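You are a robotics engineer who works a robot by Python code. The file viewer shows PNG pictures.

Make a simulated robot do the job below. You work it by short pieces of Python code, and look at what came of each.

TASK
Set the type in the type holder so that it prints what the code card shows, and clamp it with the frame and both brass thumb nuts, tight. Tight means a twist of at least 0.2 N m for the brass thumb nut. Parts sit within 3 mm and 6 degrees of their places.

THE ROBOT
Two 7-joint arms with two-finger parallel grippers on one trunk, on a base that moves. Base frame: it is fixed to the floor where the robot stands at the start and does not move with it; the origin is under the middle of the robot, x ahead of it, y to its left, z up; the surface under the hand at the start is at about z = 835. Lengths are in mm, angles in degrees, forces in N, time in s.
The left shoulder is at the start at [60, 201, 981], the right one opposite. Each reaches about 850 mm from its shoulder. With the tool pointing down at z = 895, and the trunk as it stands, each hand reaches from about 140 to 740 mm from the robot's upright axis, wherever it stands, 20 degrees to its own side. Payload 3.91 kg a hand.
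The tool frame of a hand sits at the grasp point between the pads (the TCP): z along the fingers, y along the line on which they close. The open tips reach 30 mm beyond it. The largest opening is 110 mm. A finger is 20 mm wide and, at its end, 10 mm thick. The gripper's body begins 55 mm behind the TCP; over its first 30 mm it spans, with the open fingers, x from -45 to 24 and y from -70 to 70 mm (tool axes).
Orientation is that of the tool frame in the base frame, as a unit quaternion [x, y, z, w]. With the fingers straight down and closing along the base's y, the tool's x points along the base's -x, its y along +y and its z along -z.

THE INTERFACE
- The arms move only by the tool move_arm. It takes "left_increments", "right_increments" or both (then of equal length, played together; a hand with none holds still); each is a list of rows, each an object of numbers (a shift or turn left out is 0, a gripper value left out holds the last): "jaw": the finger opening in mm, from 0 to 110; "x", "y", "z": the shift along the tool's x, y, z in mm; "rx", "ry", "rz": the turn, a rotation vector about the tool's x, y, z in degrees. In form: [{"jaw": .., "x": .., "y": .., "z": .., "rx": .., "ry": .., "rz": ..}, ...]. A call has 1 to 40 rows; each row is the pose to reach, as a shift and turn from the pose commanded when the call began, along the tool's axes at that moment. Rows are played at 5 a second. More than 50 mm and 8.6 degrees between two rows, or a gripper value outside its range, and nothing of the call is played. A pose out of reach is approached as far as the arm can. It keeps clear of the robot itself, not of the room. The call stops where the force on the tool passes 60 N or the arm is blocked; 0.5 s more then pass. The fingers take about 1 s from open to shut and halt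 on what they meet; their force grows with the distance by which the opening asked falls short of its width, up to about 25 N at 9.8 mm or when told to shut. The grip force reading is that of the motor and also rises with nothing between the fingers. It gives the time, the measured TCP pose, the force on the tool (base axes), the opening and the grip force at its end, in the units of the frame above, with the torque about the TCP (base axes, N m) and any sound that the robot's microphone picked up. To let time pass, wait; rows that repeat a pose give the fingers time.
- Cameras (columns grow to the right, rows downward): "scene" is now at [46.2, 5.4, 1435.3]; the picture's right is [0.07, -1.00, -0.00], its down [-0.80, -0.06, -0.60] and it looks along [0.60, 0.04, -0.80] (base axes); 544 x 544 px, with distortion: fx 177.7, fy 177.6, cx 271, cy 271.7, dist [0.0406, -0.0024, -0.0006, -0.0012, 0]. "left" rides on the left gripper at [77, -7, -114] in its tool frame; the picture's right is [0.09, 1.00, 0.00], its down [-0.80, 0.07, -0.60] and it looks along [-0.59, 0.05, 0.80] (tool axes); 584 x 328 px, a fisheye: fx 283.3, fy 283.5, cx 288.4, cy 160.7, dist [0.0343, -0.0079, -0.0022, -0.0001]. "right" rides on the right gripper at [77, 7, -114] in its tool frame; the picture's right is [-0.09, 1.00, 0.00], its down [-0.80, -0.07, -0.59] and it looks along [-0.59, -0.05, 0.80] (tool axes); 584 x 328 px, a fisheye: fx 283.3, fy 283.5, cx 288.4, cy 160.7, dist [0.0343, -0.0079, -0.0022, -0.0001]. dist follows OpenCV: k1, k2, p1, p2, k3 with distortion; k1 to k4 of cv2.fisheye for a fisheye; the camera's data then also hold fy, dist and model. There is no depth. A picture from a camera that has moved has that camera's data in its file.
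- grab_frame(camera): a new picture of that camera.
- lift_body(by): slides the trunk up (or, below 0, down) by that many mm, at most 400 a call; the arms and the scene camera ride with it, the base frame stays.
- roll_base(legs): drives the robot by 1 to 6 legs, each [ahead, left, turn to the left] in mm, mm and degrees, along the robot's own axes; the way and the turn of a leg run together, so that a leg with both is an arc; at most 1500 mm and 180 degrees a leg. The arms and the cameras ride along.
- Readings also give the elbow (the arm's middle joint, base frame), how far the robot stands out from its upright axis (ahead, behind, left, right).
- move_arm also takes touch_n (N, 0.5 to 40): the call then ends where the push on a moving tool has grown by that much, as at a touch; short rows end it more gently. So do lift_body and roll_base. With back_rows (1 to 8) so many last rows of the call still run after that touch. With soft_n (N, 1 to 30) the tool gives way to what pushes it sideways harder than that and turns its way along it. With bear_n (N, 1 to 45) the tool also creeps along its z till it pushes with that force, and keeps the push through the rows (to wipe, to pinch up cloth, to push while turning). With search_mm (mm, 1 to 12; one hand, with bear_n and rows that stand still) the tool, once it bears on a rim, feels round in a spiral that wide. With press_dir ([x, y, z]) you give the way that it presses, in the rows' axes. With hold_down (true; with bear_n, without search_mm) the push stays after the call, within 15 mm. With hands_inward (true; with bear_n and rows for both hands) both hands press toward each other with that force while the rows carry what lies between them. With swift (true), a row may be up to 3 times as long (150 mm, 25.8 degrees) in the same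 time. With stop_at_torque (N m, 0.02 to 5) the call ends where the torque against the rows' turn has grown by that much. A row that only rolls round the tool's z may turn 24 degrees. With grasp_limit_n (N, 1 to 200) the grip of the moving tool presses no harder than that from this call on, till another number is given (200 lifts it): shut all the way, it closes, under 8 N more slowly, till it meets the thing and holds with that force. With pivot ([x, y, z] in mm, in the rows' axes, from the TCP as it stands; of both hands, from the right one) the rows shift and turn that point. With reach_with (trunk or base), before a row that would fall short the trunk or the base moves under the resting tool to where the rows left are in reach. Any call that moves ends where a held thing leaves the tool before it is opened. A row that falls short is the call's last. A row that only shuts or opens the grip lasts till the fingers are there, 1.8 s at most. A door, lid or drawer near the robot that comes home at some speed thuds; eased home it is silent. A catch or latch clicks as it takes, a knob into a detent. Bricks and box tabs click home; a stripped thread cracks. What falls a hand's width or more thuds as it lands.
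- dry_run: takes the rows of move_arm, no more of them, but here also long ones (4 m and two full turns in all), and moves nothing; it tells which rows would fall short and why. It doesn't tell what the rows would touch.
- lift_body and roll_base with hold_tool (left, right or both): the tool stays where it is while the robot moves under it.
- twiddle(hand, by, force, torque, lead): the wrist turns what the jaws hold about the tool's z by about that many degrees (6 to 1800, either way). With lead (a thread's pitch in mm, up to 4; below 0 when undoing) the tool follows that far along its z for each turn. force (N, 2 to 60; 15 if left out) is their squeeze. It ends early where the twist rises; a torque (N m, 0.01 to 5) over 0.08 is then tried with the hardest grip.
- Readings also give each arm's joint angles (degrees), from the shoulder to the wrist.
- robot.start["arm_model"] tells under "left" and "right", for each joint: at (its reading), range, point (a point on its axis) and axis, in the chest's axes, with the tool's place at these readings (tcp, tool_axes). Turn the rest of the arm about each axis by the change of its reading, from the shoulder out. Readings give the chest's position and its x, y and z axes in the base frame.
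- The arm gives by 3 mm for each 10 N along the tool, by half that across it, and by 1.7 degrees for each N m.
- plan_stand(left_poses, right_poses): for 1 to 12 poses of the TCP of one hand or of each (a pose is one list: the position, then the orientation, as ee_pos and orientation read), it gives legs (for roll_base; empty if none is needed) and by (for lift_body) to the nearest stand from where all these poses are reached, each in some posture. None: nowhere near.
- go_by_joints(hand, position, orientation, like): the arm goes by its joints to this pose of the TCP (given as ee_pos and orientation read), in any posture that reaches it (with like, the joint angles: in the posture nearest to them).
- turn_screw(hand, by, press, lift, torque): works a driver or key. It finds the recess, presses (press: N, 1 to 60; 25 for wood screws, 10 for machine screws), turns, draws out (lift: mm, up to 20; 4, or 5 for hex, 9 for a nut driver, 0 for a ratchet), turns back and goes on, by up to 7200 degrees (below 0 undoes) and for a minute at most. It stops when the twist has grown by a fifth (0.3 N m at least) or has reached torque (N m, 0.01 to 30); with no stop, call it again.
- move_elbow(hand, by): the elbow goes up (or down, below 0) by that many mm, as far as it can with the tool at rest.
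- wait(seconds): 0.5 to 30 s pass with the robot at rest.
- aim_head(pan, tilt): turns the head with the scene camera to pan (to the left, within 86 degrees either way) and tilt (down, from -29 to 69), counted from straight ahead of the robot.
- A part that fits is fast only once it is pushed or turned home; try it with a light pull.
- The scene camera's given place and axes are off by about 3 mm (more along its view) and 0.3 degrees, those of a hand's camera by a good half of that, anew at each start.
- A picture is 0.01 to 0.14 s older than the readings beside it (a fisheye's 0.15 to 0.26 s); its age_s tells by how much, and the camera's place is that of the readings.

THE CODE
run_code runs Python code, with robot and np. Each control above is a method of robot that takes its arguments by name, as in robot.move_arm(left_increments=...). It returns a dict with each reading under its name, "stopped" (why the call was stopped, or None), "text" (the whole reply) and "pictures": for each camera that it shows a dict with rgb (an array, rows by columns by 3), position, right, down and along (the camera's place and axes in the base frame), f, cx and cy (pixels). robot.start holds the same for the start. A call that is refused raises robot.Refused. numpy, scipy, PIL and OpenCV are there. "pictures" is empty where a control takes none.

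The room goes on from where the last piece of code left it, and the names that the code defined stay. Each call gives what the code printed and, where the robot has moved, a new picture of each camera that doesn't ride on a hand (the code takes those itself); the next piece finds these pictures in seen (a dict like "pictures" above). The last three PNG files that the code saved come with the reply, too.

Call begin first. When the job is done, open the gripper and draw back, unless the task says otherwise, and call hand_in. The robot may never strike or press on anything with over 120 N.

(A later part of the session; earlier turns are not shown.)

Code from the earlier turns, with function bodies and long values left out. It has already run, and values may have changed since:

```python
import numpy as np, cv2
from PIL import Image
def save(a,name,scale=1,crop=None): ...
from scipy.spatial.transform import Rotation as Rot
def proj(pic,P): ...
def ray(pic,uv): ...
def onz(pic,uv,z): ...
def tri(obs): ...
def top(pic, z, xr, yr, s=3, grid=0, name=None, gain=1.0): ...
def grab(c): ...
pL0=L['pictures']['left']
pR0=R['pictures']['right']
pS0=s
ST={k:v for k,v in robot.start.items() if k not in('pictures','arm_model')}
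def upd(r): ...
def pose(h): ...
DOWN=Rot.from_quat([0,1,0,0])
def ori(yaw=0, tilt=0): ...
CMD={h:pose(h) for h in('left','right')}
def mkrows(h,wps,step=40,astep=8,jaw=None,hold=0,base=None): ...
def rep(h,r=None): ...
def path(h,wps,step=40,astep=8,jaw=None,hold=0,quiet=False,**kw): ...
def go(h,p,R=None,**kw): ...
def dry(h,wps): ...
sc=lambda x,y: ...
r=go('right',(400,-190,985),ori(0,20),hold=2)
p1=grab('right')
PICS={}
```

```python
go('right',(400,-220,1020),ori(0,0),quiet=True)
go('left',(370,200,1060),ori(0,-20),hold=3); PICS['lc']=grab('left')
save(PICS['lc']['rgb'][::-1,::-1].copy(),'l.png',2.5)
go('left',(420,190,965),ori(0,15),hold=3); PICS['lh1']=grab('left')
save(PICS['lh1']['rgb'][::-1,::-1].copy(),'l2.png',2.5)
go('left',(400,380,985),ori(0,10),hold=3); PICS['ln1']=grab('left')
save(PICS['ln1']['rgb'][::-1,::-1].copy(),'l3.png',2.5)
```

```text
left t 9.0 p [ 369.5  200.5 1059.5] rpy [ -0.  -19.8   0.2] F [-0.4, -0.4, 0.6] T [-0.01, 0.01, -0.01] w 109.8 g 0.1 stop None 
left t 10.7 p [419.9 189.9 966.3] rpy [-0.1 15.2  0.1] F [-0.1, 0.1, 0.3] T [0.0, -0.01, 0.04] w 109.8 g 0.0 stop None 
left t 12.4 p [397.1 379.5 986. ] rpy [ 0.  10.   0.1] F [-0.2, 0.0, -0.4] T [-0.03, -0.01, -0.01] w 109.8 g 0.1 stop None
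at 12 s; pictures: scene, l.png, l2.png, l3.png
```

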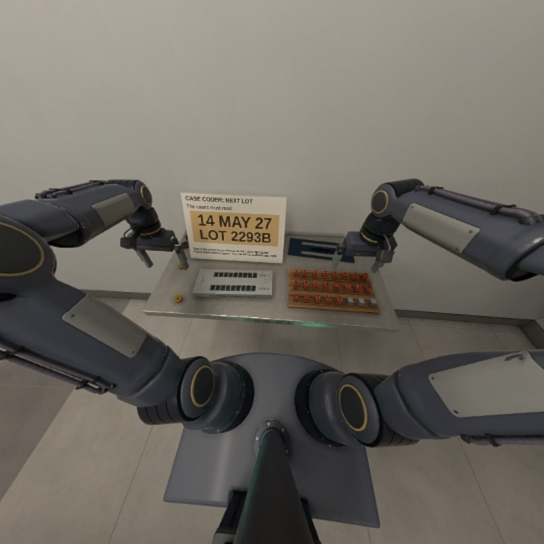

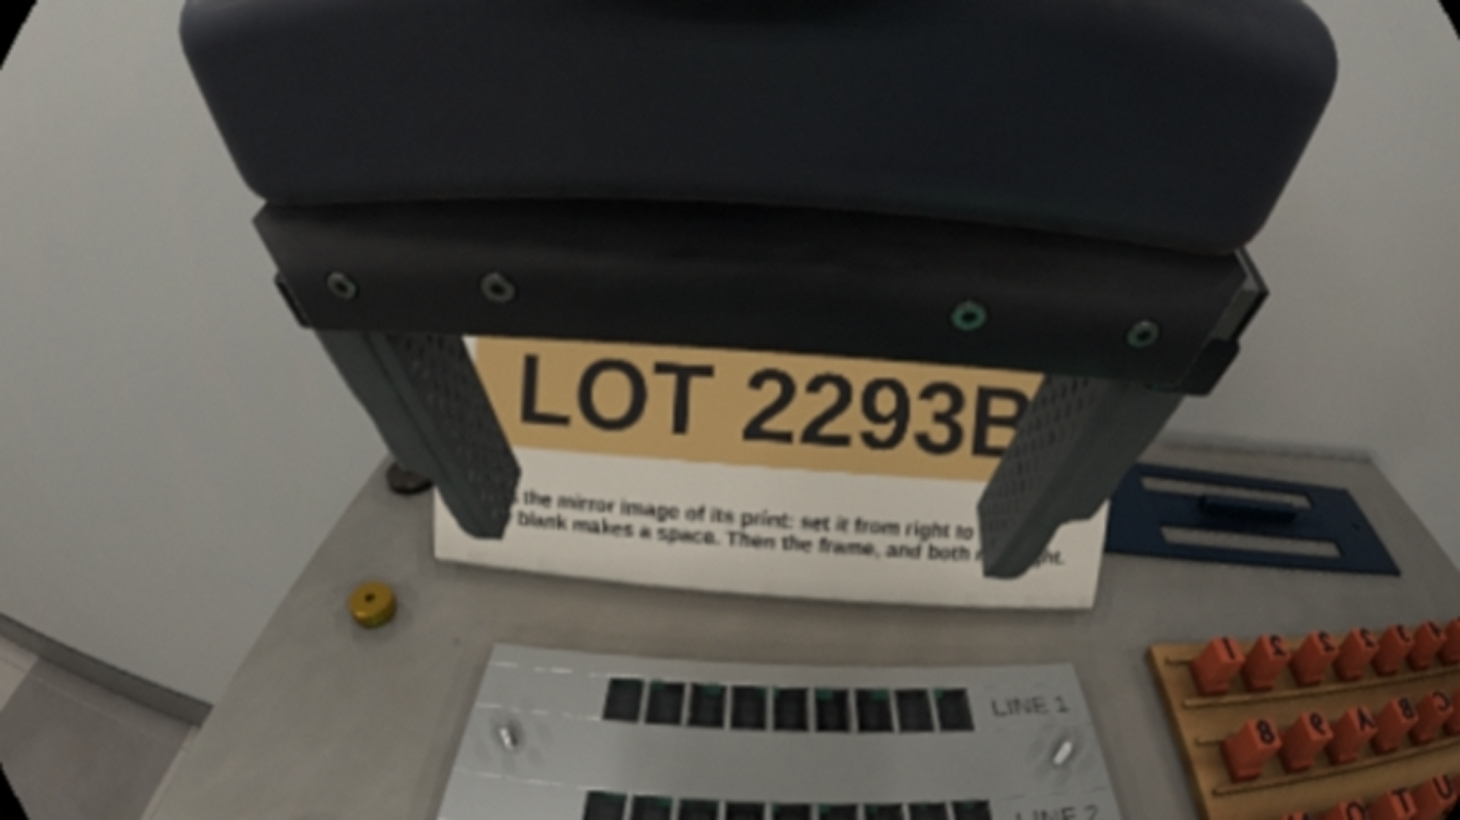

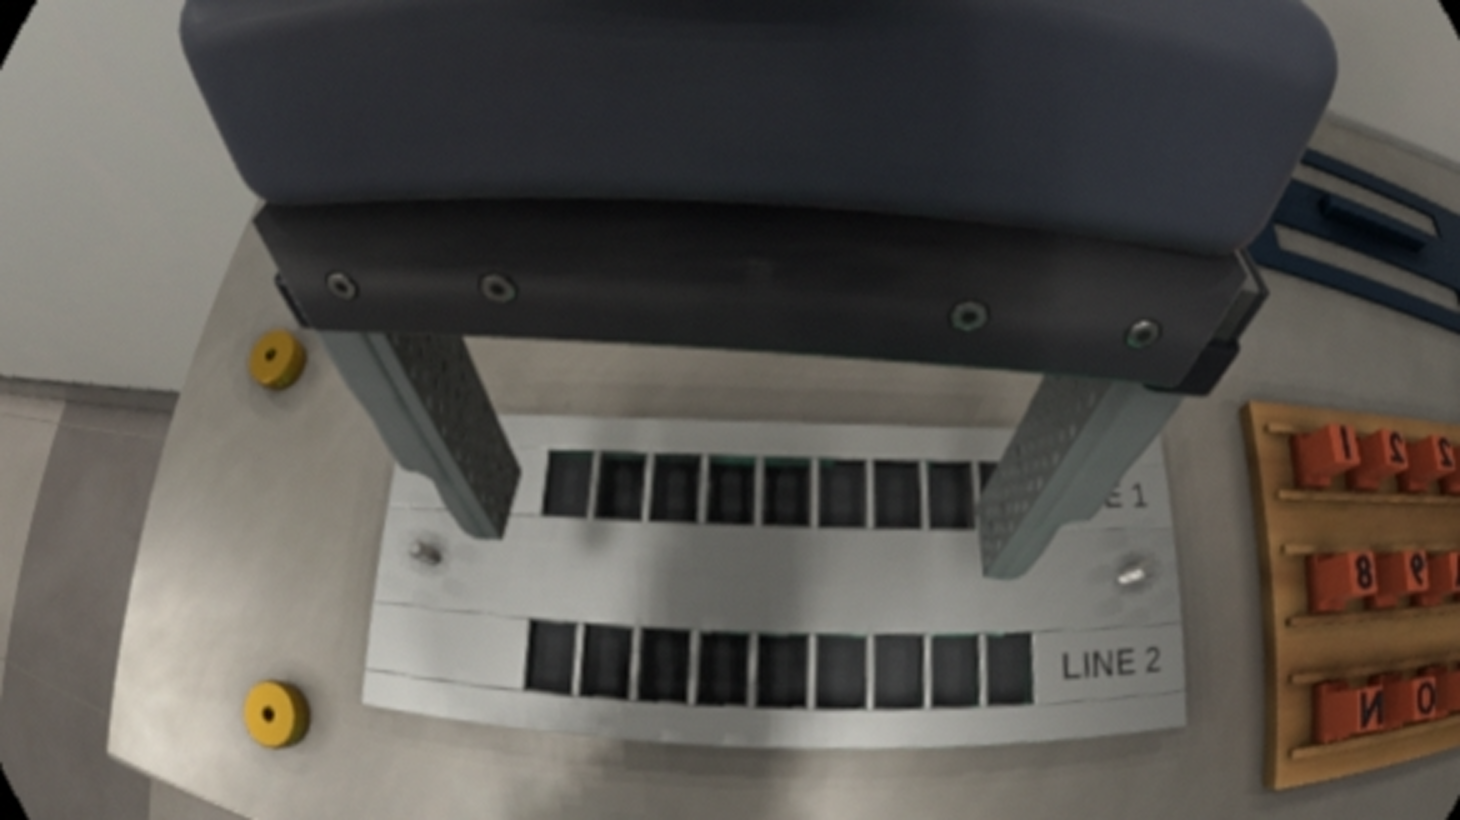

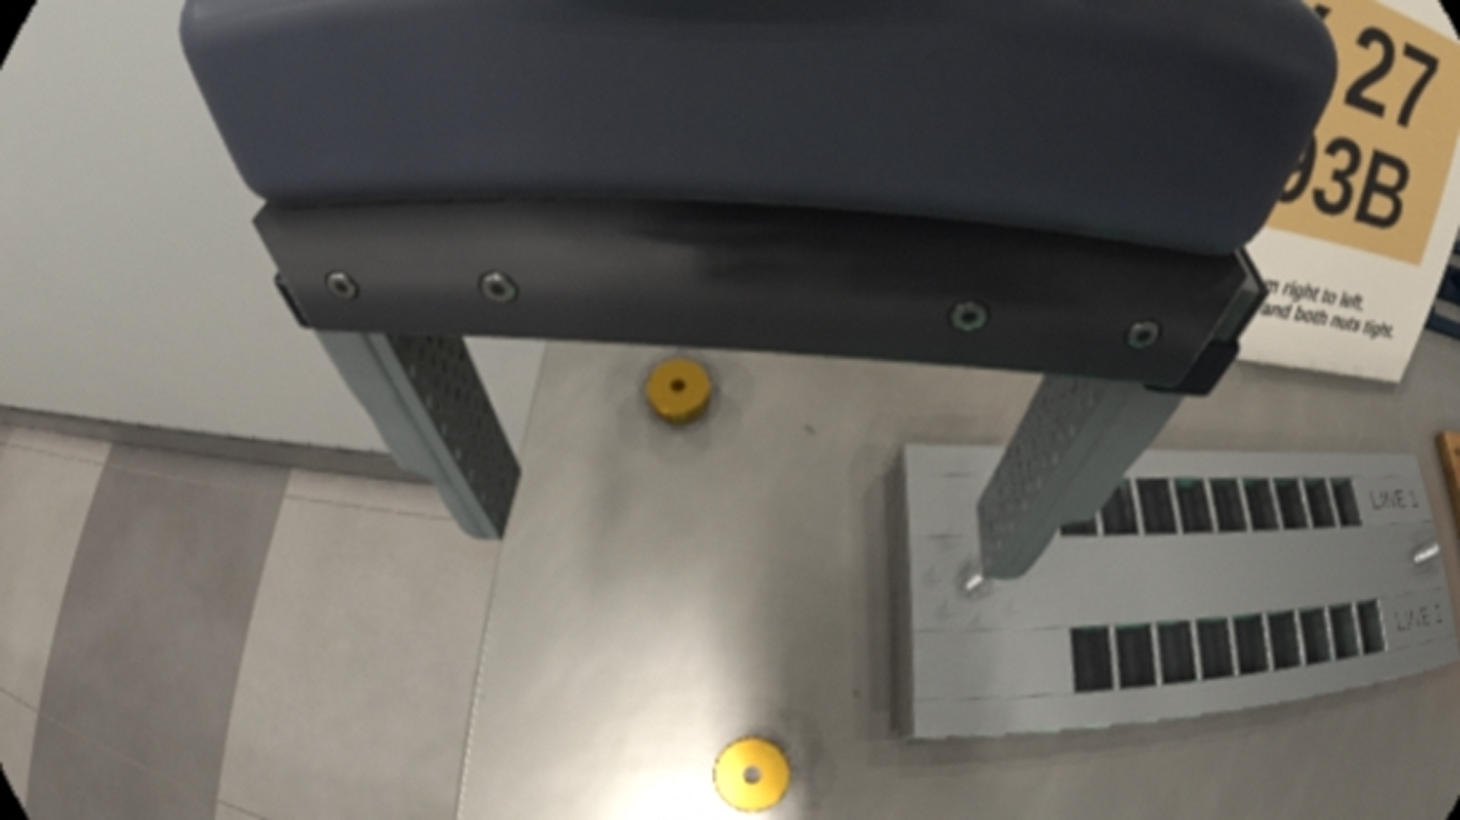

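```python
save(seen['scene']['rgb'],'s.png',9,(170,185,300,275))
top(PICS['lh1'],871,(340,490),(20,340),4.5,20,'t.png')
go('left',(330,480,1080),ori(0,0),quiet=True)
for yaw in (90,-90):
    print(yaw,dry('right',[((400,-220,1020),ori(yaw)),((470,-320,890),ori(yaw)),((360,-320,890),ori(yaw)),((360,-60,890),ori(yaw)),((400,100,930),ori(yaw)),((380,270,890),ori(yaw)),((450,270,890),ori(yaw)),((410,300,890),ori(yaw))]))
print(dry('right',[((400,-220,1020),ori(90)),((630,-170,920),ori(86)),((630,-170,870),ori(86))]))
print(dry('right',[((400,-220,1020),ori(-90)),((630,-170,920),ori(-94)),((630,-170,870),ori(-94))]))
```

```text
90 every row is in reach
-90 every row is in reach
every row is in reach
every row is in reach
at 14 s; pictures: scene, s.png, t.png
```

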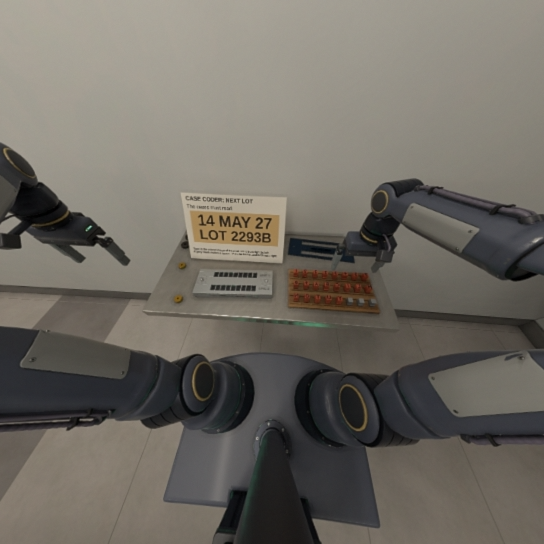

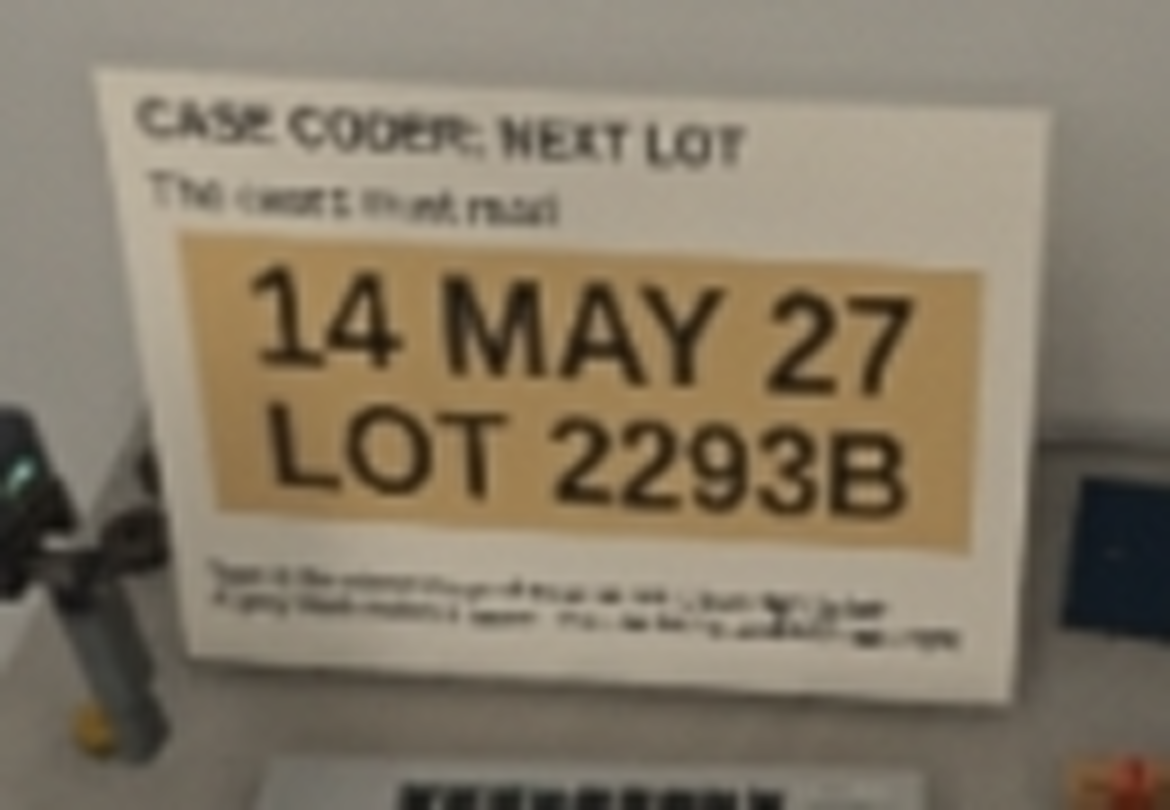

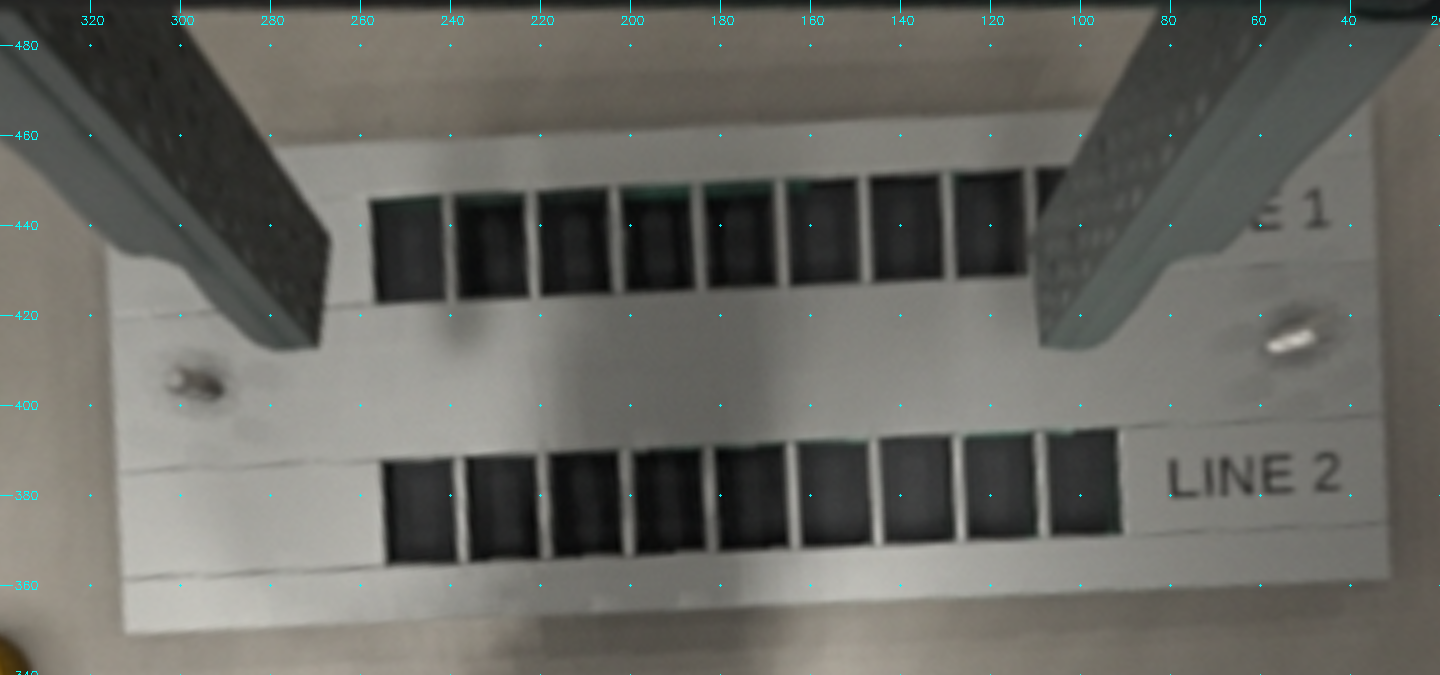

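```python
def snap(h,name=None,w=0.6):
    if w: upd(robot.wait(seconds=w))
    p=grab(h); p['tcp'],p['R']=pose(h); p['hand']=h; p['jaw']=ST[h+'_gripper_width']
    if name: PICS[name]=p
    return p
def show(p,name='r.png',sc=2.5,crop=None):
    save(p['rgb'][::-1,::-1].copy(),name,sc,crop)
go('right',(400,0,1000),ori(0,0),quiet=True)
views=[('h0',(410,175,960),ori(0,15)),('h1',(385,120,935),ori(0,0)),('h2',(385,230,935),ori(0,0)),('h3',(400,200,950),ori(45,5)),
       ('h4',(405,210,935),ori(90,0)),('h5',(405,140,935),ori(90,0)),('h6',(405,80,950),ori(90,0)),('h7',(405,180,960),ori(90,20))]
for n,p,R_ in views:
    go('right',p,R_,hold=1,quiet=True); snap('right',n); rep('right'); print(ST['right_joint angles'])
show(PICS['h1'],'r.png');show(PICS['h5'],'r2.png');show(PICS['h7'],'r3.png')
```

```text
right t 18.2 p [411.1 175.3 961.9] rpy [ 0.2 15.2 -0.1] F [-0.1, -0.2, -0.1] T [-0.01, -0.01, -0.01] w 109.9 g 0.1 stop None 
[-38.0, 60.8, 17.8, 54.9, -16.0, 91.2, 56.4]
right t 19.8 p [385.7 118.4 935.7] rpy [-0.1  0.2 -0.3] F [-0.3, -0.1, -0.2] T [-0.01, -0.03, 0.01] w 109.9 g 0.0 stop None 
[-38.0, 45.8, 15.0, 84.3, -25.1, 69.1, 63.0]
right t 21.5 p [384.5 229.8 936.7] rpy [-0.1  0.2 -0.2] F [-0.8, -0.7, -0.1] T [0.02, 0.0, -0.02] w 109.9 g 0.1 stop None 
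[-47.7, 61.2, 14.6, 60.7, -24.0, 77.9, 66.0]
right t 23.6 p [400.2 199.7 951.8] rpy [-0.1  5.2 45. ] F [0.0, 0.7, 0.3] T [0.02, -0.02, 0.01] w 109.9 g 0.0 stop None 
[-40.9, 62.1, 24.3, 57.8, -30.9, 87.4, 20.9]
right t 25.8 p [404.5 208.6 936.7] rpy [-0.2  0.2 89.8] F [-0.3, -0.3, -0.1] T [-0.03, 0.01, 0.0] w 109.9 g 0.0 stop None 
[-37.4, 63.0, 31.2, 61.6, -38.8, 81.8, -19.4]
right t 27.4 p [406.  139.4 937.1] rpy [-0.2  0.2 89.8] F [0.3, -1.0, 0.4] T [0.01, -0.02, -0.01] w 109.9 g 0.0 stop None 
[-28.6, 53.9, 33.0, 76.8, -39.2, 77.1, -19.6]
right t 28.9 p [404.7  79.  952. ] rpy [-0.2  0.2 89.8] F [0.0, -0.2, 0.1] T [0.0, 0.0, 0.0] w 109.9 g 0.2 stop None 
[-21.8, 45.4, 33.8, 85.9, -37.5, 75.6, -23.0]
right t 30.8 p [406.6 178.1 961. ] rpy [ 0.3 19.6 90. ] F [-0.2, 0.4, -0.7] T [-0.03, 0.0, 0.0] w 109.9 g 0.1 stop None 
[-44.1, 67.6, 26.1, 49.2, -42.0, 104.2, -23.5]
at 31 s; pictures: scene, r.png, r2.png, r3.png
```

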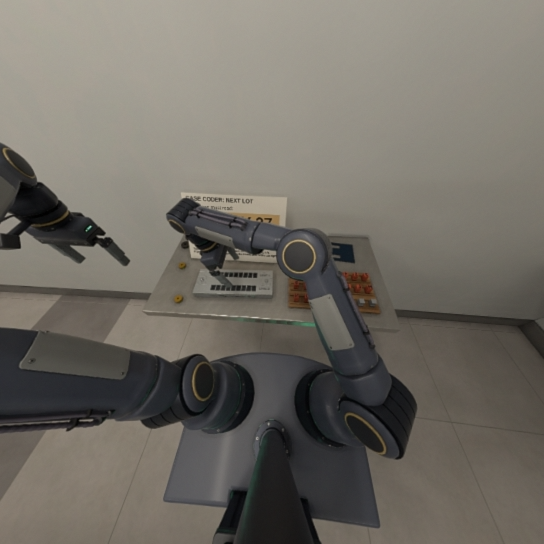

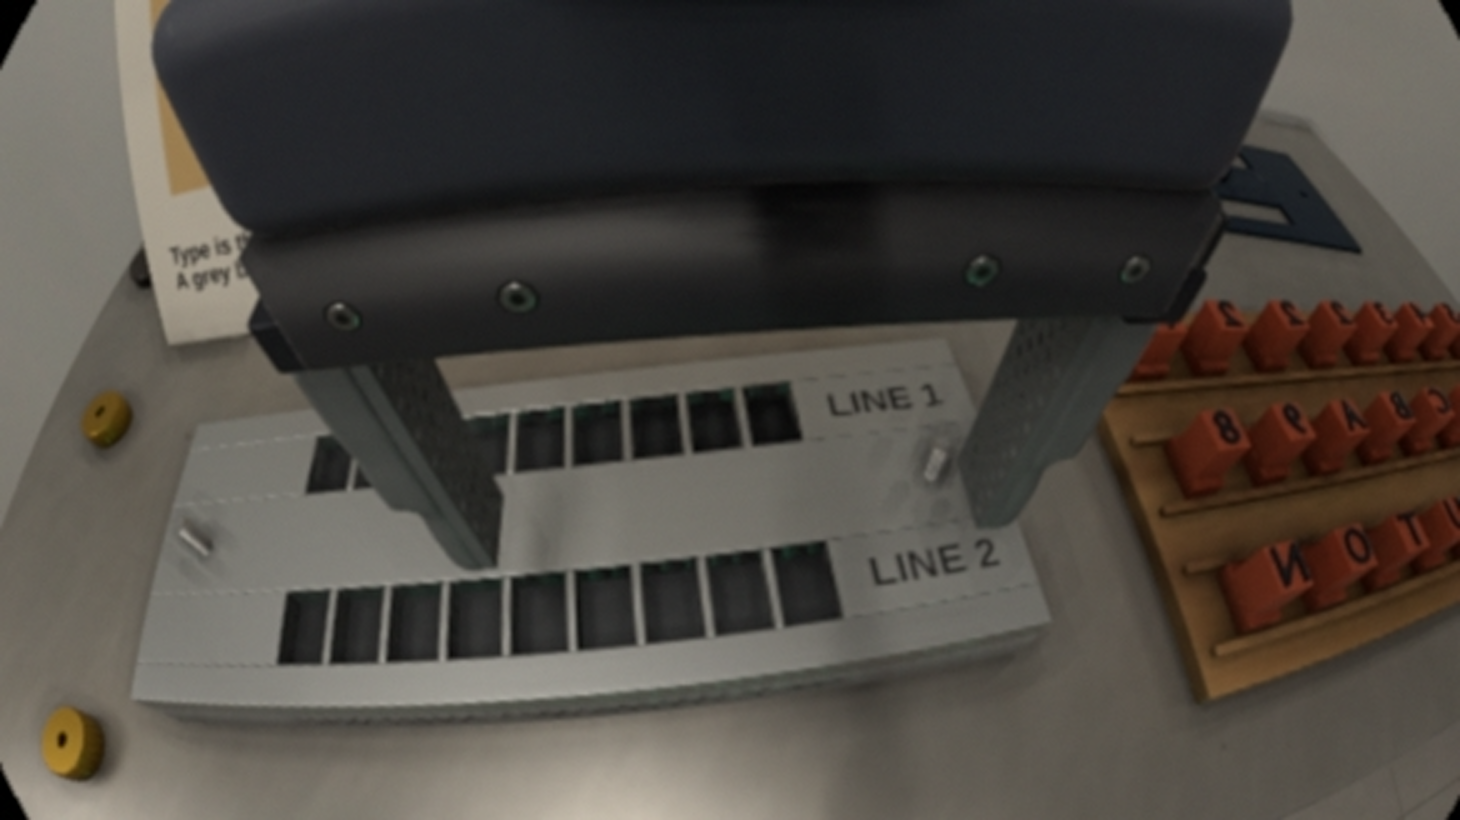

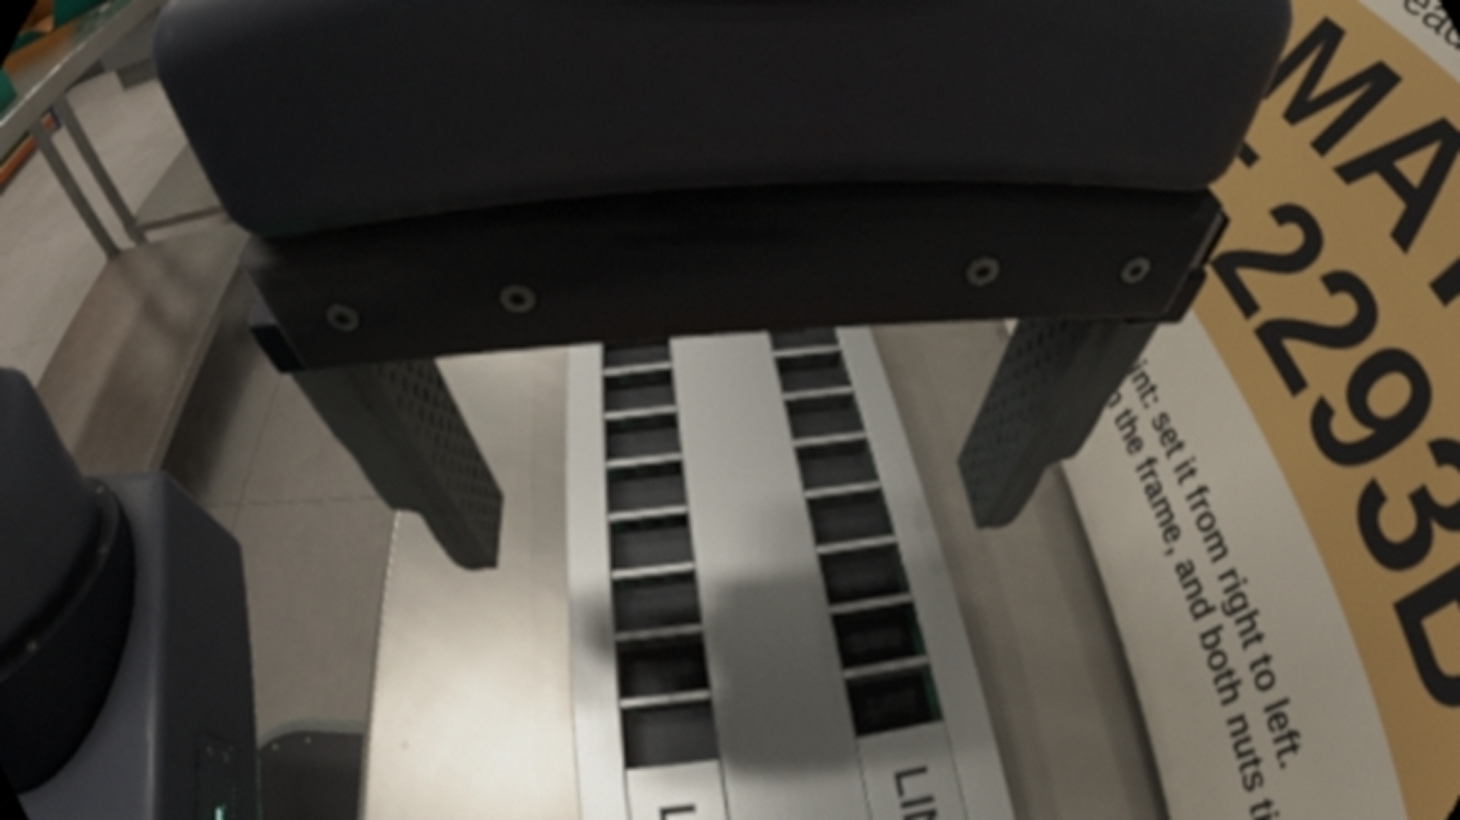

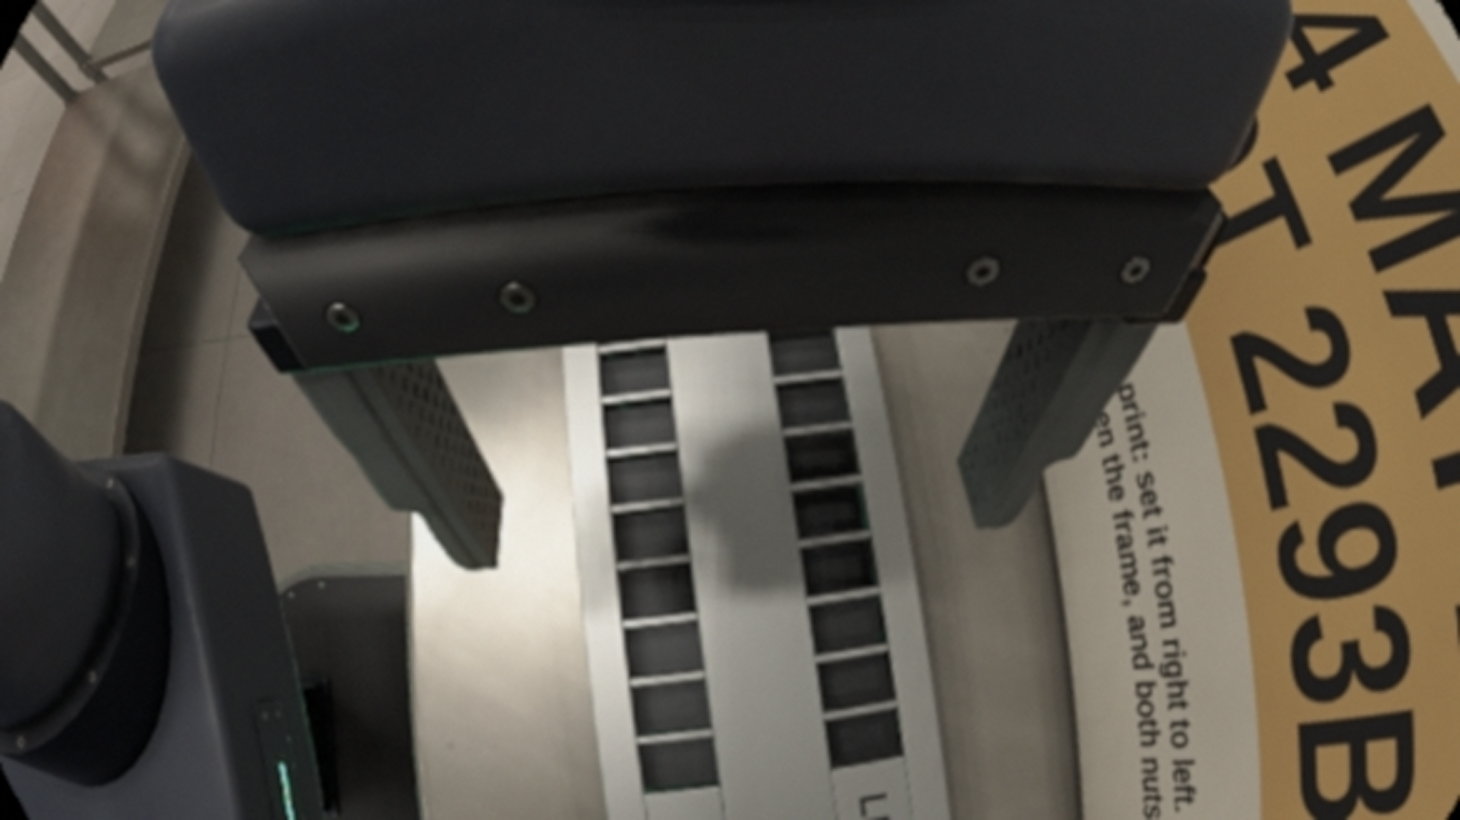

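```python
views=[('h8',(400,170,965),ori(0,0)),('h9',(405,150,940),ori(-45,0)),('h10',(405,130,935),ori(-88,0)),('h11',(405,200,945),ori(-88,8))]
for n,p,R_ in views:
    go('right',p,R_,hold=1,quiet=True); snap('right',n); rep('right'); print(ST['right_joint angles'])
go('right',(400,150,965),ori(0,0),quiet=True)
go('right',(400,100,965),ori(90,0),quiet=True)
for n in ['h0','h1','h4','h7','h10']:
    p=PICS[n]; Ri=p['R'].inv()
    print(n,np.round(Ri.apply(p['position']-p['tcp']),2),np.round(Ri.apply(p['right']),4),np.round(Ri.apply(p['along']),4))
ims=[top(PICS[n],871,(350,470),(30,320),2.4,20) for n in ['h0','h1','h2','h4','h5','h6','h10','h11']]
Image.fromarray(np.vstack([np.hstack(ims[i:i+2]) for i in range(0,8,2)])).save('t.png')
```

```text
right t 34.1 p [399.  168.4 967.4] rpy [0.  0.3 0. ] F [0.7, 0.1, 0.5] T [0.0, -0.03, -0.02] w 109.9 g 0.0 stop None 
[-41.7, 52.3, 16.4, 68.8, -24.9, 78.5, 63.0]
right t 36.3 p [405.1 149.7 941.6] rpy [ -0.1  -0.3 -45.2] F [0.0, 0.7, -0.3] T [0.0, 0.01, 0.01] w 109.9 g 0.1 stop None 
[-45.5, 50.4, 5.1, 74.5, -18.0, 71.7, 102.6]
right t 38.7 p [404.4 129.  937.3] rpy [  0.    0.  -88.1] F [-0.1, 0.6, -0.8] T [0.04, -0.05, -0.04] w 109.9 g 0.1 stop None 
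[-49.5, 48.0, -4.5, 78.8, -11.2, 68.3, 139.6]
right t 40.3 p [403.  197.4 947.8] rpy [ -0.1   7.9 -88.1] F [-0.2, 0.0, 0.4] T [0.04, 0.02, 0.02] w 109.9 g 0.1 stop None 
[-50.9, 53.1, -1.8, 69.9, -6.8, 66.8, 141.1]
h0 [  79.31    6.07 -114.72] [-0.086   0.9963  0.002 ] [-0.5916 -0.0527  0.8045]
h1 [  78.2    6.5 -113.8] [-0.0845  0.9964 -0.0021] [-0.5932 -0.0486  0.8035]
h4 [  75.45    6.86 -116.91] [-0.0886  0.9962 -0.0026] [-0.591  -0.0505  0.8051]
h7 [  76.88    8.34 -116.2 ] [-0.0881  0.9961  0.0027] [-0.5905 -0.0545  0.8053]
h10 [  78.97    5.08 -114.9 ] [-0.0864  0.9962  0.0032] [-0.5918 -0.0539  0.8042]
at 46 s; pictures: scene, t.png
```

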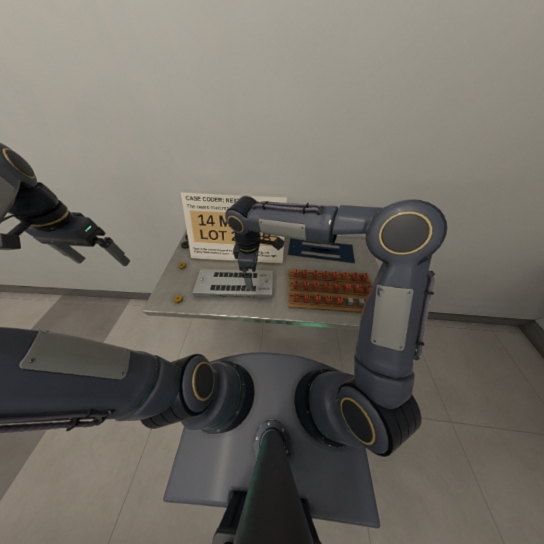

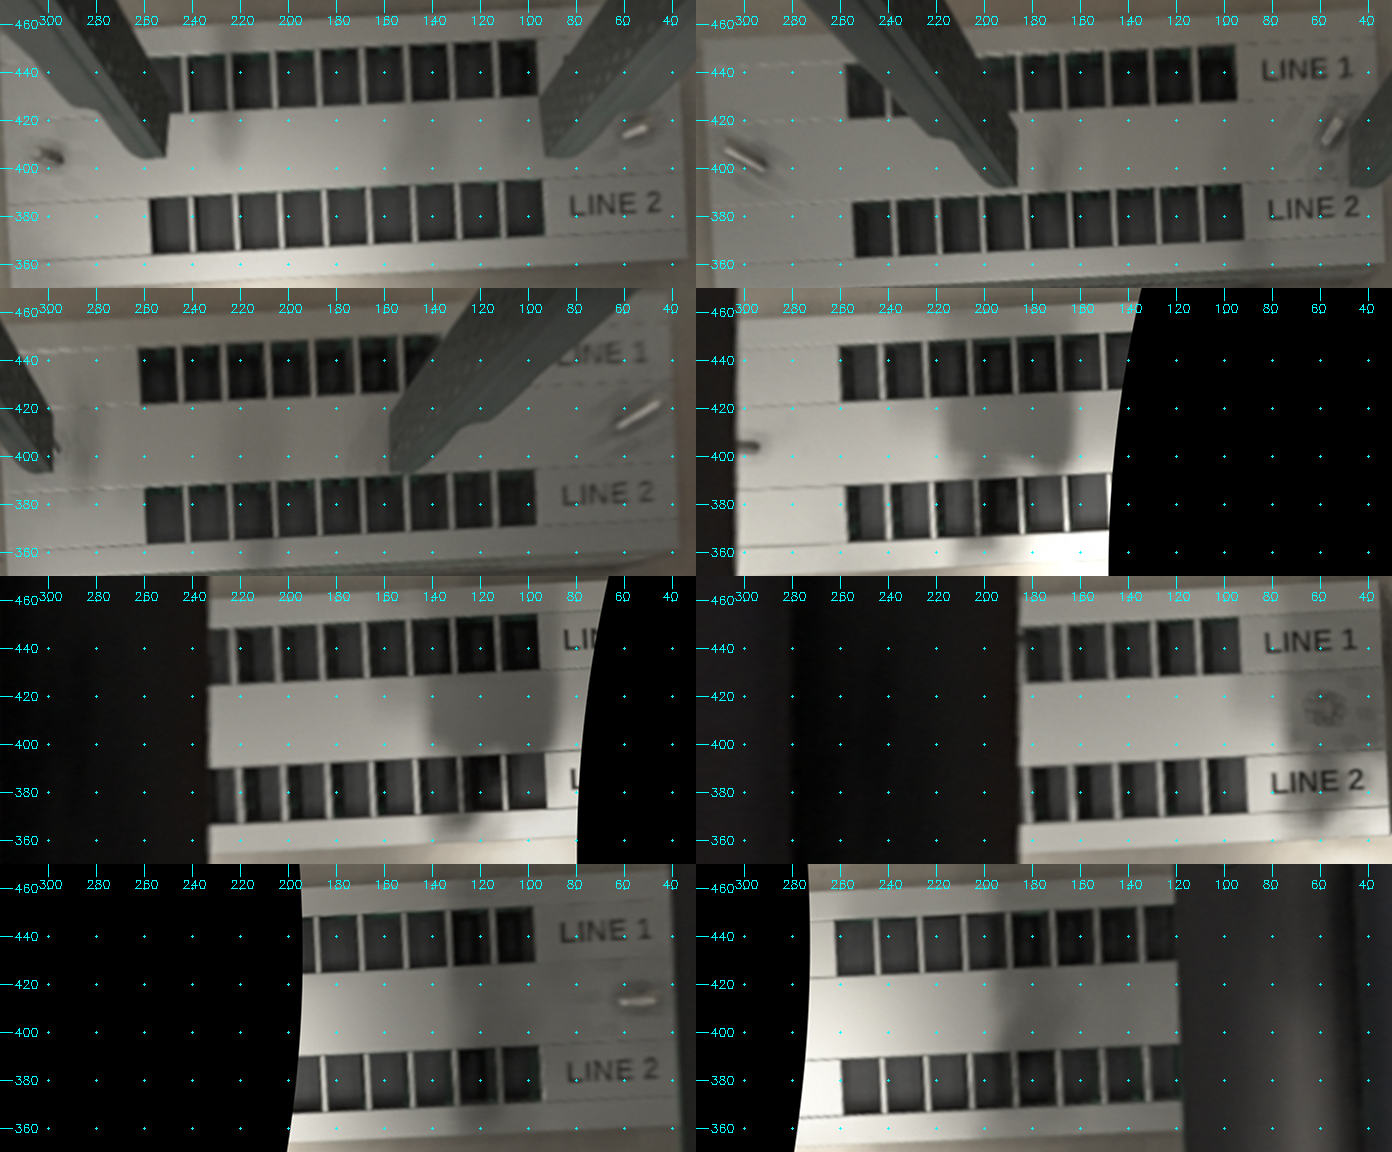

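```python
from scipy.optimize import least_squares
from scipy.ndimage import map_coordinates, gaussian_filter1d
for n,p,R_ in [('h0',(410,175,960),ori(0,15)),('h1',(385,120,935),ori(0,0)),('h2',(385,230,935),ori(0,0)),('h3',(400,200,950),ori(45,5)),
       ('h4',(405,210,935),ori(90,0)),('h5',(405,140,935),ori(90,0)),('h6',(405,80,950),ori(90,0)),('h7',(405,180,960),ori(90,20))]+views:
    PICS[n]['cp']=np.array(p,float);PICS[n]['cR']=R_
HN=['h%d'%i for i in range(12)]
def camR(p): return np.stack([p['right'],p['down'],p['along']],1)
for n in HN:
    p=PICS[n]; Ri=p['cR'].inv()
    print(n,'cam-cmd',np.round(Ri.apply(p['position']-p['cp']),2),'tcp-cmd(base)',np.round(p['tcp']-p['cp'],1),np.round(Ri.apply(p['right']),4),np.round(Ri.apply(p['along']),4))
def orth(M):
    u,_,v=np.linalg.svd(M); return u@v
CAM={'right':[np.array([77,7,-114.]),orth(np.mean([PICS[n]['cR'].inv().as_matrix()@camR(PICS[n]) for n in HN],0))]}
def withpose(p,pos,M):
    q=dict(p); q['position']=np.array(pos,float); q['right'],q['down'],q['along']=M[:,0],M[:,1],M[:,2]; return q
def toolpic(p):
    return withpose(p,*CAM[p['hand']])
def gmask(p,held=None):
    q=toolpic(p); m=np.ones(p['rgb'].shape[:2],np.uint8)
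    def box(xr,yr,zr):
        g=np.array([[x,y,z] for x in np.linspace(*xr,4) for y in np.linspace(*yr,4) for z in np.linspace(*zr,6)])
        cv2.fillConvexPoly(m,cv2.convexHull(np.round(proj(q,g)).astype(np.int32)),0)
    j=p['jaw']/2
    for s_ in(1,-1): box((-13,13),(s_*(j-2),s_*(j+17)),(-55,33))
    for y in range(-80,80,20): box((-45,27),(y,y+20),(-90,-52))
    if held is not None: box(*held)
    m[:3]=0;m[-3:]=0;m[:,:12]=0;m[:,-12:]=0
    return m
p=PICS['h1']; m=gmask(p); save((p['rgb']*(0.5+0.5*m[...,None])).astype(np.uint8)[::-1,::-1].copy(),'r.png',2)
```

```text
h0 cam-cmd [  78.38    6.   -117.1 ] tcp-cmd(base) [1.1 0.3 1.9] [-0.0875  0.9962 -0.0019] [-0.5891 -0.0502  0.8065]
h1 cam-cmd [  77.     5.6 -114.8] tcp-cmd(base) [ 0.7 -1.6  0.7] [-9.050e-02  9.959e-01  2.000e-04] [-0.5897 -0.0538  0.8058]
h2 cam-cmd [  76.9    7.1 -117.1] tcp-cmd(base) [-0.5 -0.2  1.7] [-0.0904  0.9959  0.0024] [-0.5899 -0.0555  0.8057]
h3 cam-cmd [  77.04    7.   -117.13] tcp-cmd(base) [ 0.2 -0.3  1.8] [-8.630e-02  9.962e-01  7.000e-04] [-0.5896 -0.0515  0.806 ]
h4 cam-cmd [  76.5    7.9 -118.8] tcp-cmd(base) [-0.5 -1.4  1.7] [-9.140e-02  9.959e-01  5.000e-04] [-0.5886 -0.0544  0.8066]
h5 cam-cmd [  75.1    6.8 -116.6] tcp-cmd(base) [ 1.  -0.6  2.1] [-0.0896  0.9959  0.0025] [-0.5901 -0.0552  0.8054]
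h6 cam-cmd [  75.9    8.7 -116.3] tcp-cmd(base) [-0.3 -1.   2. ] [-0.0901  0.996   0.0014] [-0.589  -0.0544  0.8063]
h7 cam-cmd [  79.79    6.2  -116.01] tcp-cmd(base) [ 1.6 -1.9  1. ] [-0.0874  0.9962 -0.002 ] [-0.5959 -0.0507  0.8015]
h8 cam-cmd [  78.     6.2 -118.2] tcp-cmd(base) [-1.  -1.6  2.4] [-8.99e-02  9.96e-01  5.00e-04] [-0.588  -0.0535  0.807 ]
h9 cam-cmd [  78.06    6.36 -116.5 ] tcp-cmd(base) [ 0.1 -0.3  1.6] [-0.0908  0.9959  0.0011] [-0.5955 -0.0552  0.8014]
h10 cam-cmd [  77.99    4.52 -117.2 ] tcp-cmd(base) [-0.6 -1.   2.3] [-0.0873  0.9962  0.0032] [-0.5918 -0.0545  0.8042]
h11 cam-cmd [  78.17    4.64 -116.66] tcp-cmd(base) [-2.  -2.6  2.8] [-0.0906  0.9959  0.0013] [-0.5958 -0.0552  0.8012]
at 46 s; pictures: r.png
```

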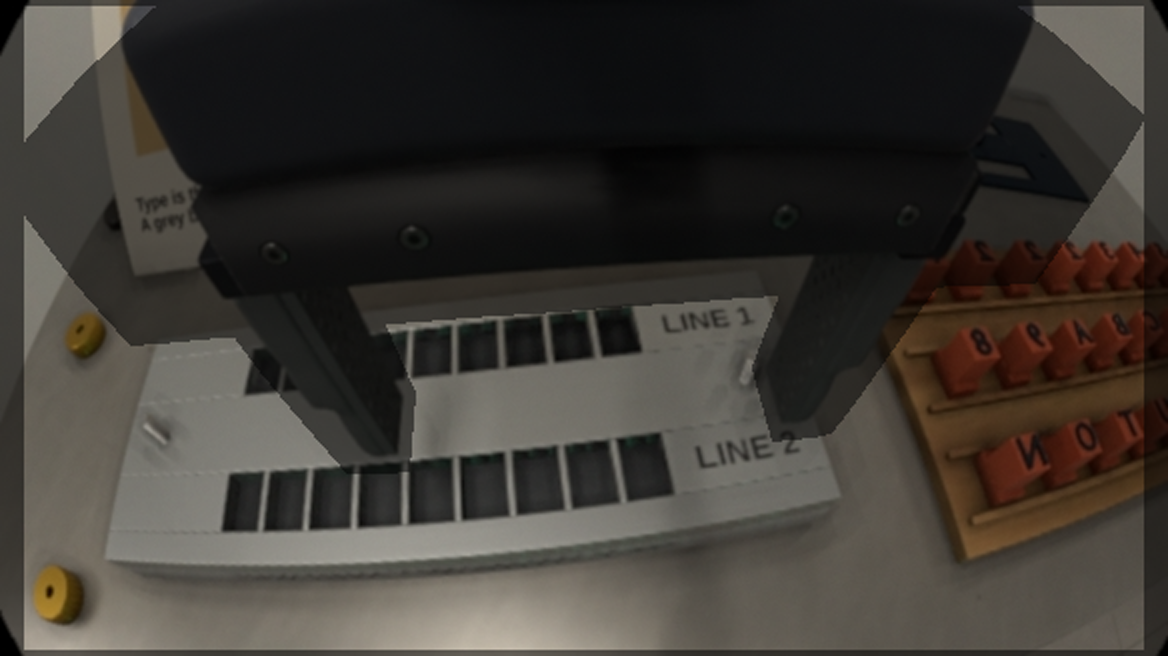

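```python
HP=dict(c=np.array([408,176,871.]),yaw=2.5,pitch=18.4,d=58.,l=23.2,w=16.4)
def h2w(q,H=None):
    H=H or HP
    return Rot.from_euler('z',H['yaw'],degrees=True).apply(q)+H['c']
def hfeat(H):
    F=[] # (kind, line sign, idx, t)
    for ls in(1,-1):
        for i in range(9):
            for sg in(1,-1):
                for t in(-3.5,3.5): F.append(('L',ls,i,sg,t))
        for i in range(8):
            for t in(-6,6): F.append(('D',ls,i,0,t))
        for sg in(1,-1):
            for t in(-6,6): F.append(('E',ls,0,sg,t))
    return F
def fgeo(F,H):
    P=[];N=[]
    for k,ls,i,sg,t in F:
        a=ls*H['d']/2
        if k=='L': P.append((a+sg*H['l']/2,(i-4)*H['pitch']+t,0));N.append((sg,0,0))
        elif k=='D': P.append((a+t,(i-3.5)*H['pitch'],0));N.append((0,1,0))
        else: P.append((a+t,sg*(4*H['pitch']+H['w']/2),0));N.append((0,sg,0))
    return np.array(P,float),np.array(N,float)
FE=hfeat(HP)
def gray(p): 
    g=p['rgb'].astype(np.float32)/255
    return g[...,0]*0.6+g[...,2]*0.2+g[...,1]*0.2
def samp(g,uv): return map_coordinates(g,[uv[...,1],uv[...,0]],order=3,mode='nearest')
def measure(p,H,rng=3.0,mask=None,F=None):
    F=F or FE
    g=gray(p); m=gmask(p) if mask is None else mask
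    P,N=fgeo(F,H); T=np.cross(N,[0,0,1.])
    ss=np.arange(-rng-1.5,rng+1.51,0.1); tt=np.linspace(-2.5,2.5,7)
    Q=P[:,None,None]+N[:,None,None]*ss[None,:,None,None]+T[:,None,None]*tt[None,None,:,None]
    uv=proj(p,h2w(Q.reshape(-1,3),H)).reshape(Q.shape[:3]+(2,))
    ok=map_coordinates(m,[uv[...,1],uv[...,0]],order=0,cval=0).min((1,2))>0
    pr=samp(g,uv).mean(2); out=[]
    for j,f in enumerate(F):
        if not ok[j]: continue
        if f[0]=='D': sc_=-gaussian_filter1d(pr[j],8,order=2,mode='nearest')*64
        else: sc_=gaussian_filter1d(pr[j],5,order=1,mode='nearest')*10
        v=sc_[15:-15]; k=np.argmax(v)
        if k==0 or k==len(v)-1 or v[k]<0.025: continue
        dk=0.5*(v[k-1]-v[k+1])/(v[k-1]-2*v[k]+v[k+1])
        s0=ss[15+k]+0.1*dk
        out.append((f,proj(p,h2w(P[j]+N[j]*s0,H)),s0))
    return out
def hres(p,H,obs):
    F=[o[0] for o in obs]; uv=np.array([o[1] for o in obs])
    P,N=fgeo(F,H); W=onz(p,uv,H['c'][2])
    Q=Rot.from_euler('z',-H['yaw'],degrees=True).apply(W-H['c'])
    return ((Q-P)*N).sum(1)
def perturb(p,x,piv=None):
    D=Rot.from_rotvec(np.radians(x[3:6])); piv=p['position'] if piv is None else piv
    return withpose(p,piv+D.apply(p['position']-piv)+x[:3],D.as_matrix()@camR(p))
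def pnp(p,H,mask=None,rngs=(4.5,2,1.2),sig=(3,1.0),F=None):
    x=np.zeros(6)
    for rng in rngs:
        obs=measure(perturb(p,x),H,rng,mask,F)
        r=least_squares(lambda x:np.r_[hres(perturb(p,x),H,obs)/0.15,x[:3]/sig[0],x[3:]/sig[1]],x,loss='soft_l1'); x=r.x
    return x,obs,hres(perturb(p,x),H,obs)
OBS={}
for n in HN:
    x,obs,res=pnp(PICS[n],HP); OBS[n]=obs
    print(n,len(obs),np.round(x,2),'rms',res.std().round(3))
```

```text
h0 102 [ 2.56  0.03 -0.8  -0.19  0.81 -0.29] rms 0.161
h1 76 [ 1.71  1.34  1.46 -0.    0.4  -0.2 ] rms 0.14
h2 86 [ 2.47 -2.86  1.41 -0.02  0.76 -0.27] rms 0.156
h3 101 [ 1.03 -0.58 -0.11 -0.14  0.42 -0.23] rms 0.151
h4 75 [-0.73 -2.52 -2.88  0.75  0.09 -0.14] rms 0.146
h5 76 [-1.82 -0.63 -0.8   0.35  0.19 -0.24] rms 0.156
h6 45 [-0.27  1.58 -2.41  0.45  0.16 -0.16] rms 0.129
h7 83 [-0.25  1.17 -2.17 -0.41  0.17 -0.25] rms 0.18
h8 104 [ 2.64 -0.46 -0.5   0.02  0.44 -0.24] rms 0.13
h9 90 [ 2.32 -0.41  1.31 -0.01  0.84 -0.32] rms 0.146
h10 65 [ 0.35  0.79 -1.46 -0.82  0.05 -0.27] rms 0.195
h11 80 [-0.4  -1.69 -0.81 -0.47  0.32 -0.15] rms 0.18
at 46 s; pictures: none, as the robot has not moved
```

```python
def unpackH(v): return dict(c=v[:3].copy(),yaw=v[3],pitch=v[4],d=v[5],l=v[6],w=v[7])
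def packH(H): return np.r_[H['c'],H['yaw'],H['pitch'],H['d'],H['l'],H['w']]
def srcpose(p,src):
    if src=='cmd': return p['cp'],p['cR'].as_matrix()
    if src=='tcp': return p['tcp'],p['R'].as_matrix()
    c0,M0=CAM0[p['hand']]
    Rm=orth(camR(p))@M0.T
    return p['position']-Rm@c0,Rm
CAM0={'right':[CAM['right'][0].copy(),CAM['right'][1].copy()]}
def campic(p,src,e,dv):
    t,Rm=srcpose(p,src); c0,M0=CAM0[p['hand']]
    D=Rot.from_rotvec(np.radians(dv[3:])).as_matrix(); Rm=D@Rm; t=t+dv[:3]
    return withpose(p,t+Rm@(c0+e[:3]),Rm@Rot.from_rotvec(np.radians(e[3:])).as_matrix()@M0)
SOL={}
for src in('cmd','tcp','cam'):
    def f(v):
        H=unpackH(v[:8]); e=v[8:14]; out=[e[:3]/2.0,e[3:]/0.3]
        for j,n in enumerate(HN):
            dv=v[14+6*j:20+6*j]
            out+=[hres(campic(PICS[n],src,e,dv),H,OBS[n])/0.25,dv[:3]/0.6,dv[3:]/0.15]
        return np.concatenate(out)
    r=least_squares(f,np.r_[packH(HP),np.zeros(6+6*len(HN))],loss='soft_l1',max_nfev=30)
    SOL[src]=r.x; dv=r.x[14:].reshape(-1,6)
    print(src,round(r.cost,1),np.round(r.x[:8],2),np.round(r.x[8:14],2),'dv std',np.round(dv.std(0),2))
    print(np.round(dv,2))
```

```text
cmd 84.7 [410.55 177.02 862.32   2.6   18.95  59.94  24.3   16.34] [ 0.23 -0.11 -0.07  0.06  0.12  0.16] dv std [0.46 0.37 0.76 0.08 0.07 0.08]
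[[ 0.02  0.45 -0.02  0.13 -0.03 -0.  ]
 [ 0.32 -0.2  -1.63  0.    0.05 -0.07]
 [ 0.   -0.31  0.2   0.    0.17 -0.04]
 [ 0.06  0.23 -0.28 -0.06 -0.02  0.18]
 [-0.18 -0.15  0.25  0.01 -0.03 -0.07]
 [ 0.03  0.16 -0.2  -0.01 -0.03 -0.07]
 [-0.46 -0.08 -1.08 -0.12  0.05 -0.02]
 [ 0.8  -0.33 -1.1   0.04 -0.06  0.04]
 [-0.22 -0.11  0.48  0.14 -0.03 -0.02]
 [ 0.25  0.54  0.59 -0.   -0.06 -0.05]
 [ 0.17  0.57  0.44 -0.01  0.03  0.11]
 [-1.17 -0.67  0.99 -0.15  0.1   0.06]]
tcp 83.8 [410.35 175.99 862.99   2.69  18.97  60.    24.32  16.35] [ 0.65 -0.33  1.07  0.    0.04 -0.07] dv std [0.47 0.58 0.47 0.07 0.08 0.07]
[[-0.63 -1.25 -0.04 -0.1  -0.02  0.04]
 [-0.23  0.12 -0.35  0.03  0.    0.12]
 [ 0.42 -1.23  0.39  0.01  0.05  0.03]
 [ 0.07 -0.31 -0.14 -0.03 -0.06  0.07]
 [ 0.13  0.43  0.45  0.08 -0.01 -0.06]
 [-0.97 -0.09 -0.36  0.02  0.04 -0.05]
 [-0.2   0.02 -1.13 -0.08  0.06 -0.02]
 [-0.13  0.31 -0.08 -0.   -0.05 -0.  ]
 [ 0.84  0.12  0.11  0.14 -0.23 -0.13]
 [-0.15 -0.24  0.83  0.15  0.06 -0.04]
 [ 0.37  0.39  0.05  0.    0.02  0.05]
 [ 0.31  0.68  0.07 -0.    0.02  0.07]]
cam 82.5 [409.4  177.19 867.19   2.45  18.9   59.77  24.23  16.28] [ 0.48  0.74 -1.34  0.04  0.09  0.29] dv std [0.48 0.44 0.58 0.06 0.07 0.04]
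[[-0.13  0.26 -0.26  0.04 -0.04 -0.05]
 [-0.19  0.74  0.59  0.02  0.02  0.02]
 [-0.39 -0.73  0.22  0.02  0.15 -0.02]
 [ 0.01 -0.13 -0.24 -0.06 -0.04  0.  ]
 [ 0.32  0.25 -1.16  0.07 -0.07  0.02]
 [-0.9  -0.85  0.28  0.01  0.02 -0.07]
 [ 0.36  0.07 -0.2  -0.05 -0.02 -0.02]
 [ 0.27  0.21 -1.    0.01 -0.05 -0.01]
 [ 0.58  0.08 -0.34  0.11 -0.14  0.01]
 [-0.39  0.42  0.61  0.15  0.07 -0.  ]
 [ 0.92 -0.23  0.24 -0.03 -0.03 -0.01]
 [-0.36 -0.38  0.73 -0.02  0.07  0.11]]
at 46 s; pictures: none, as the robot has not moved
```

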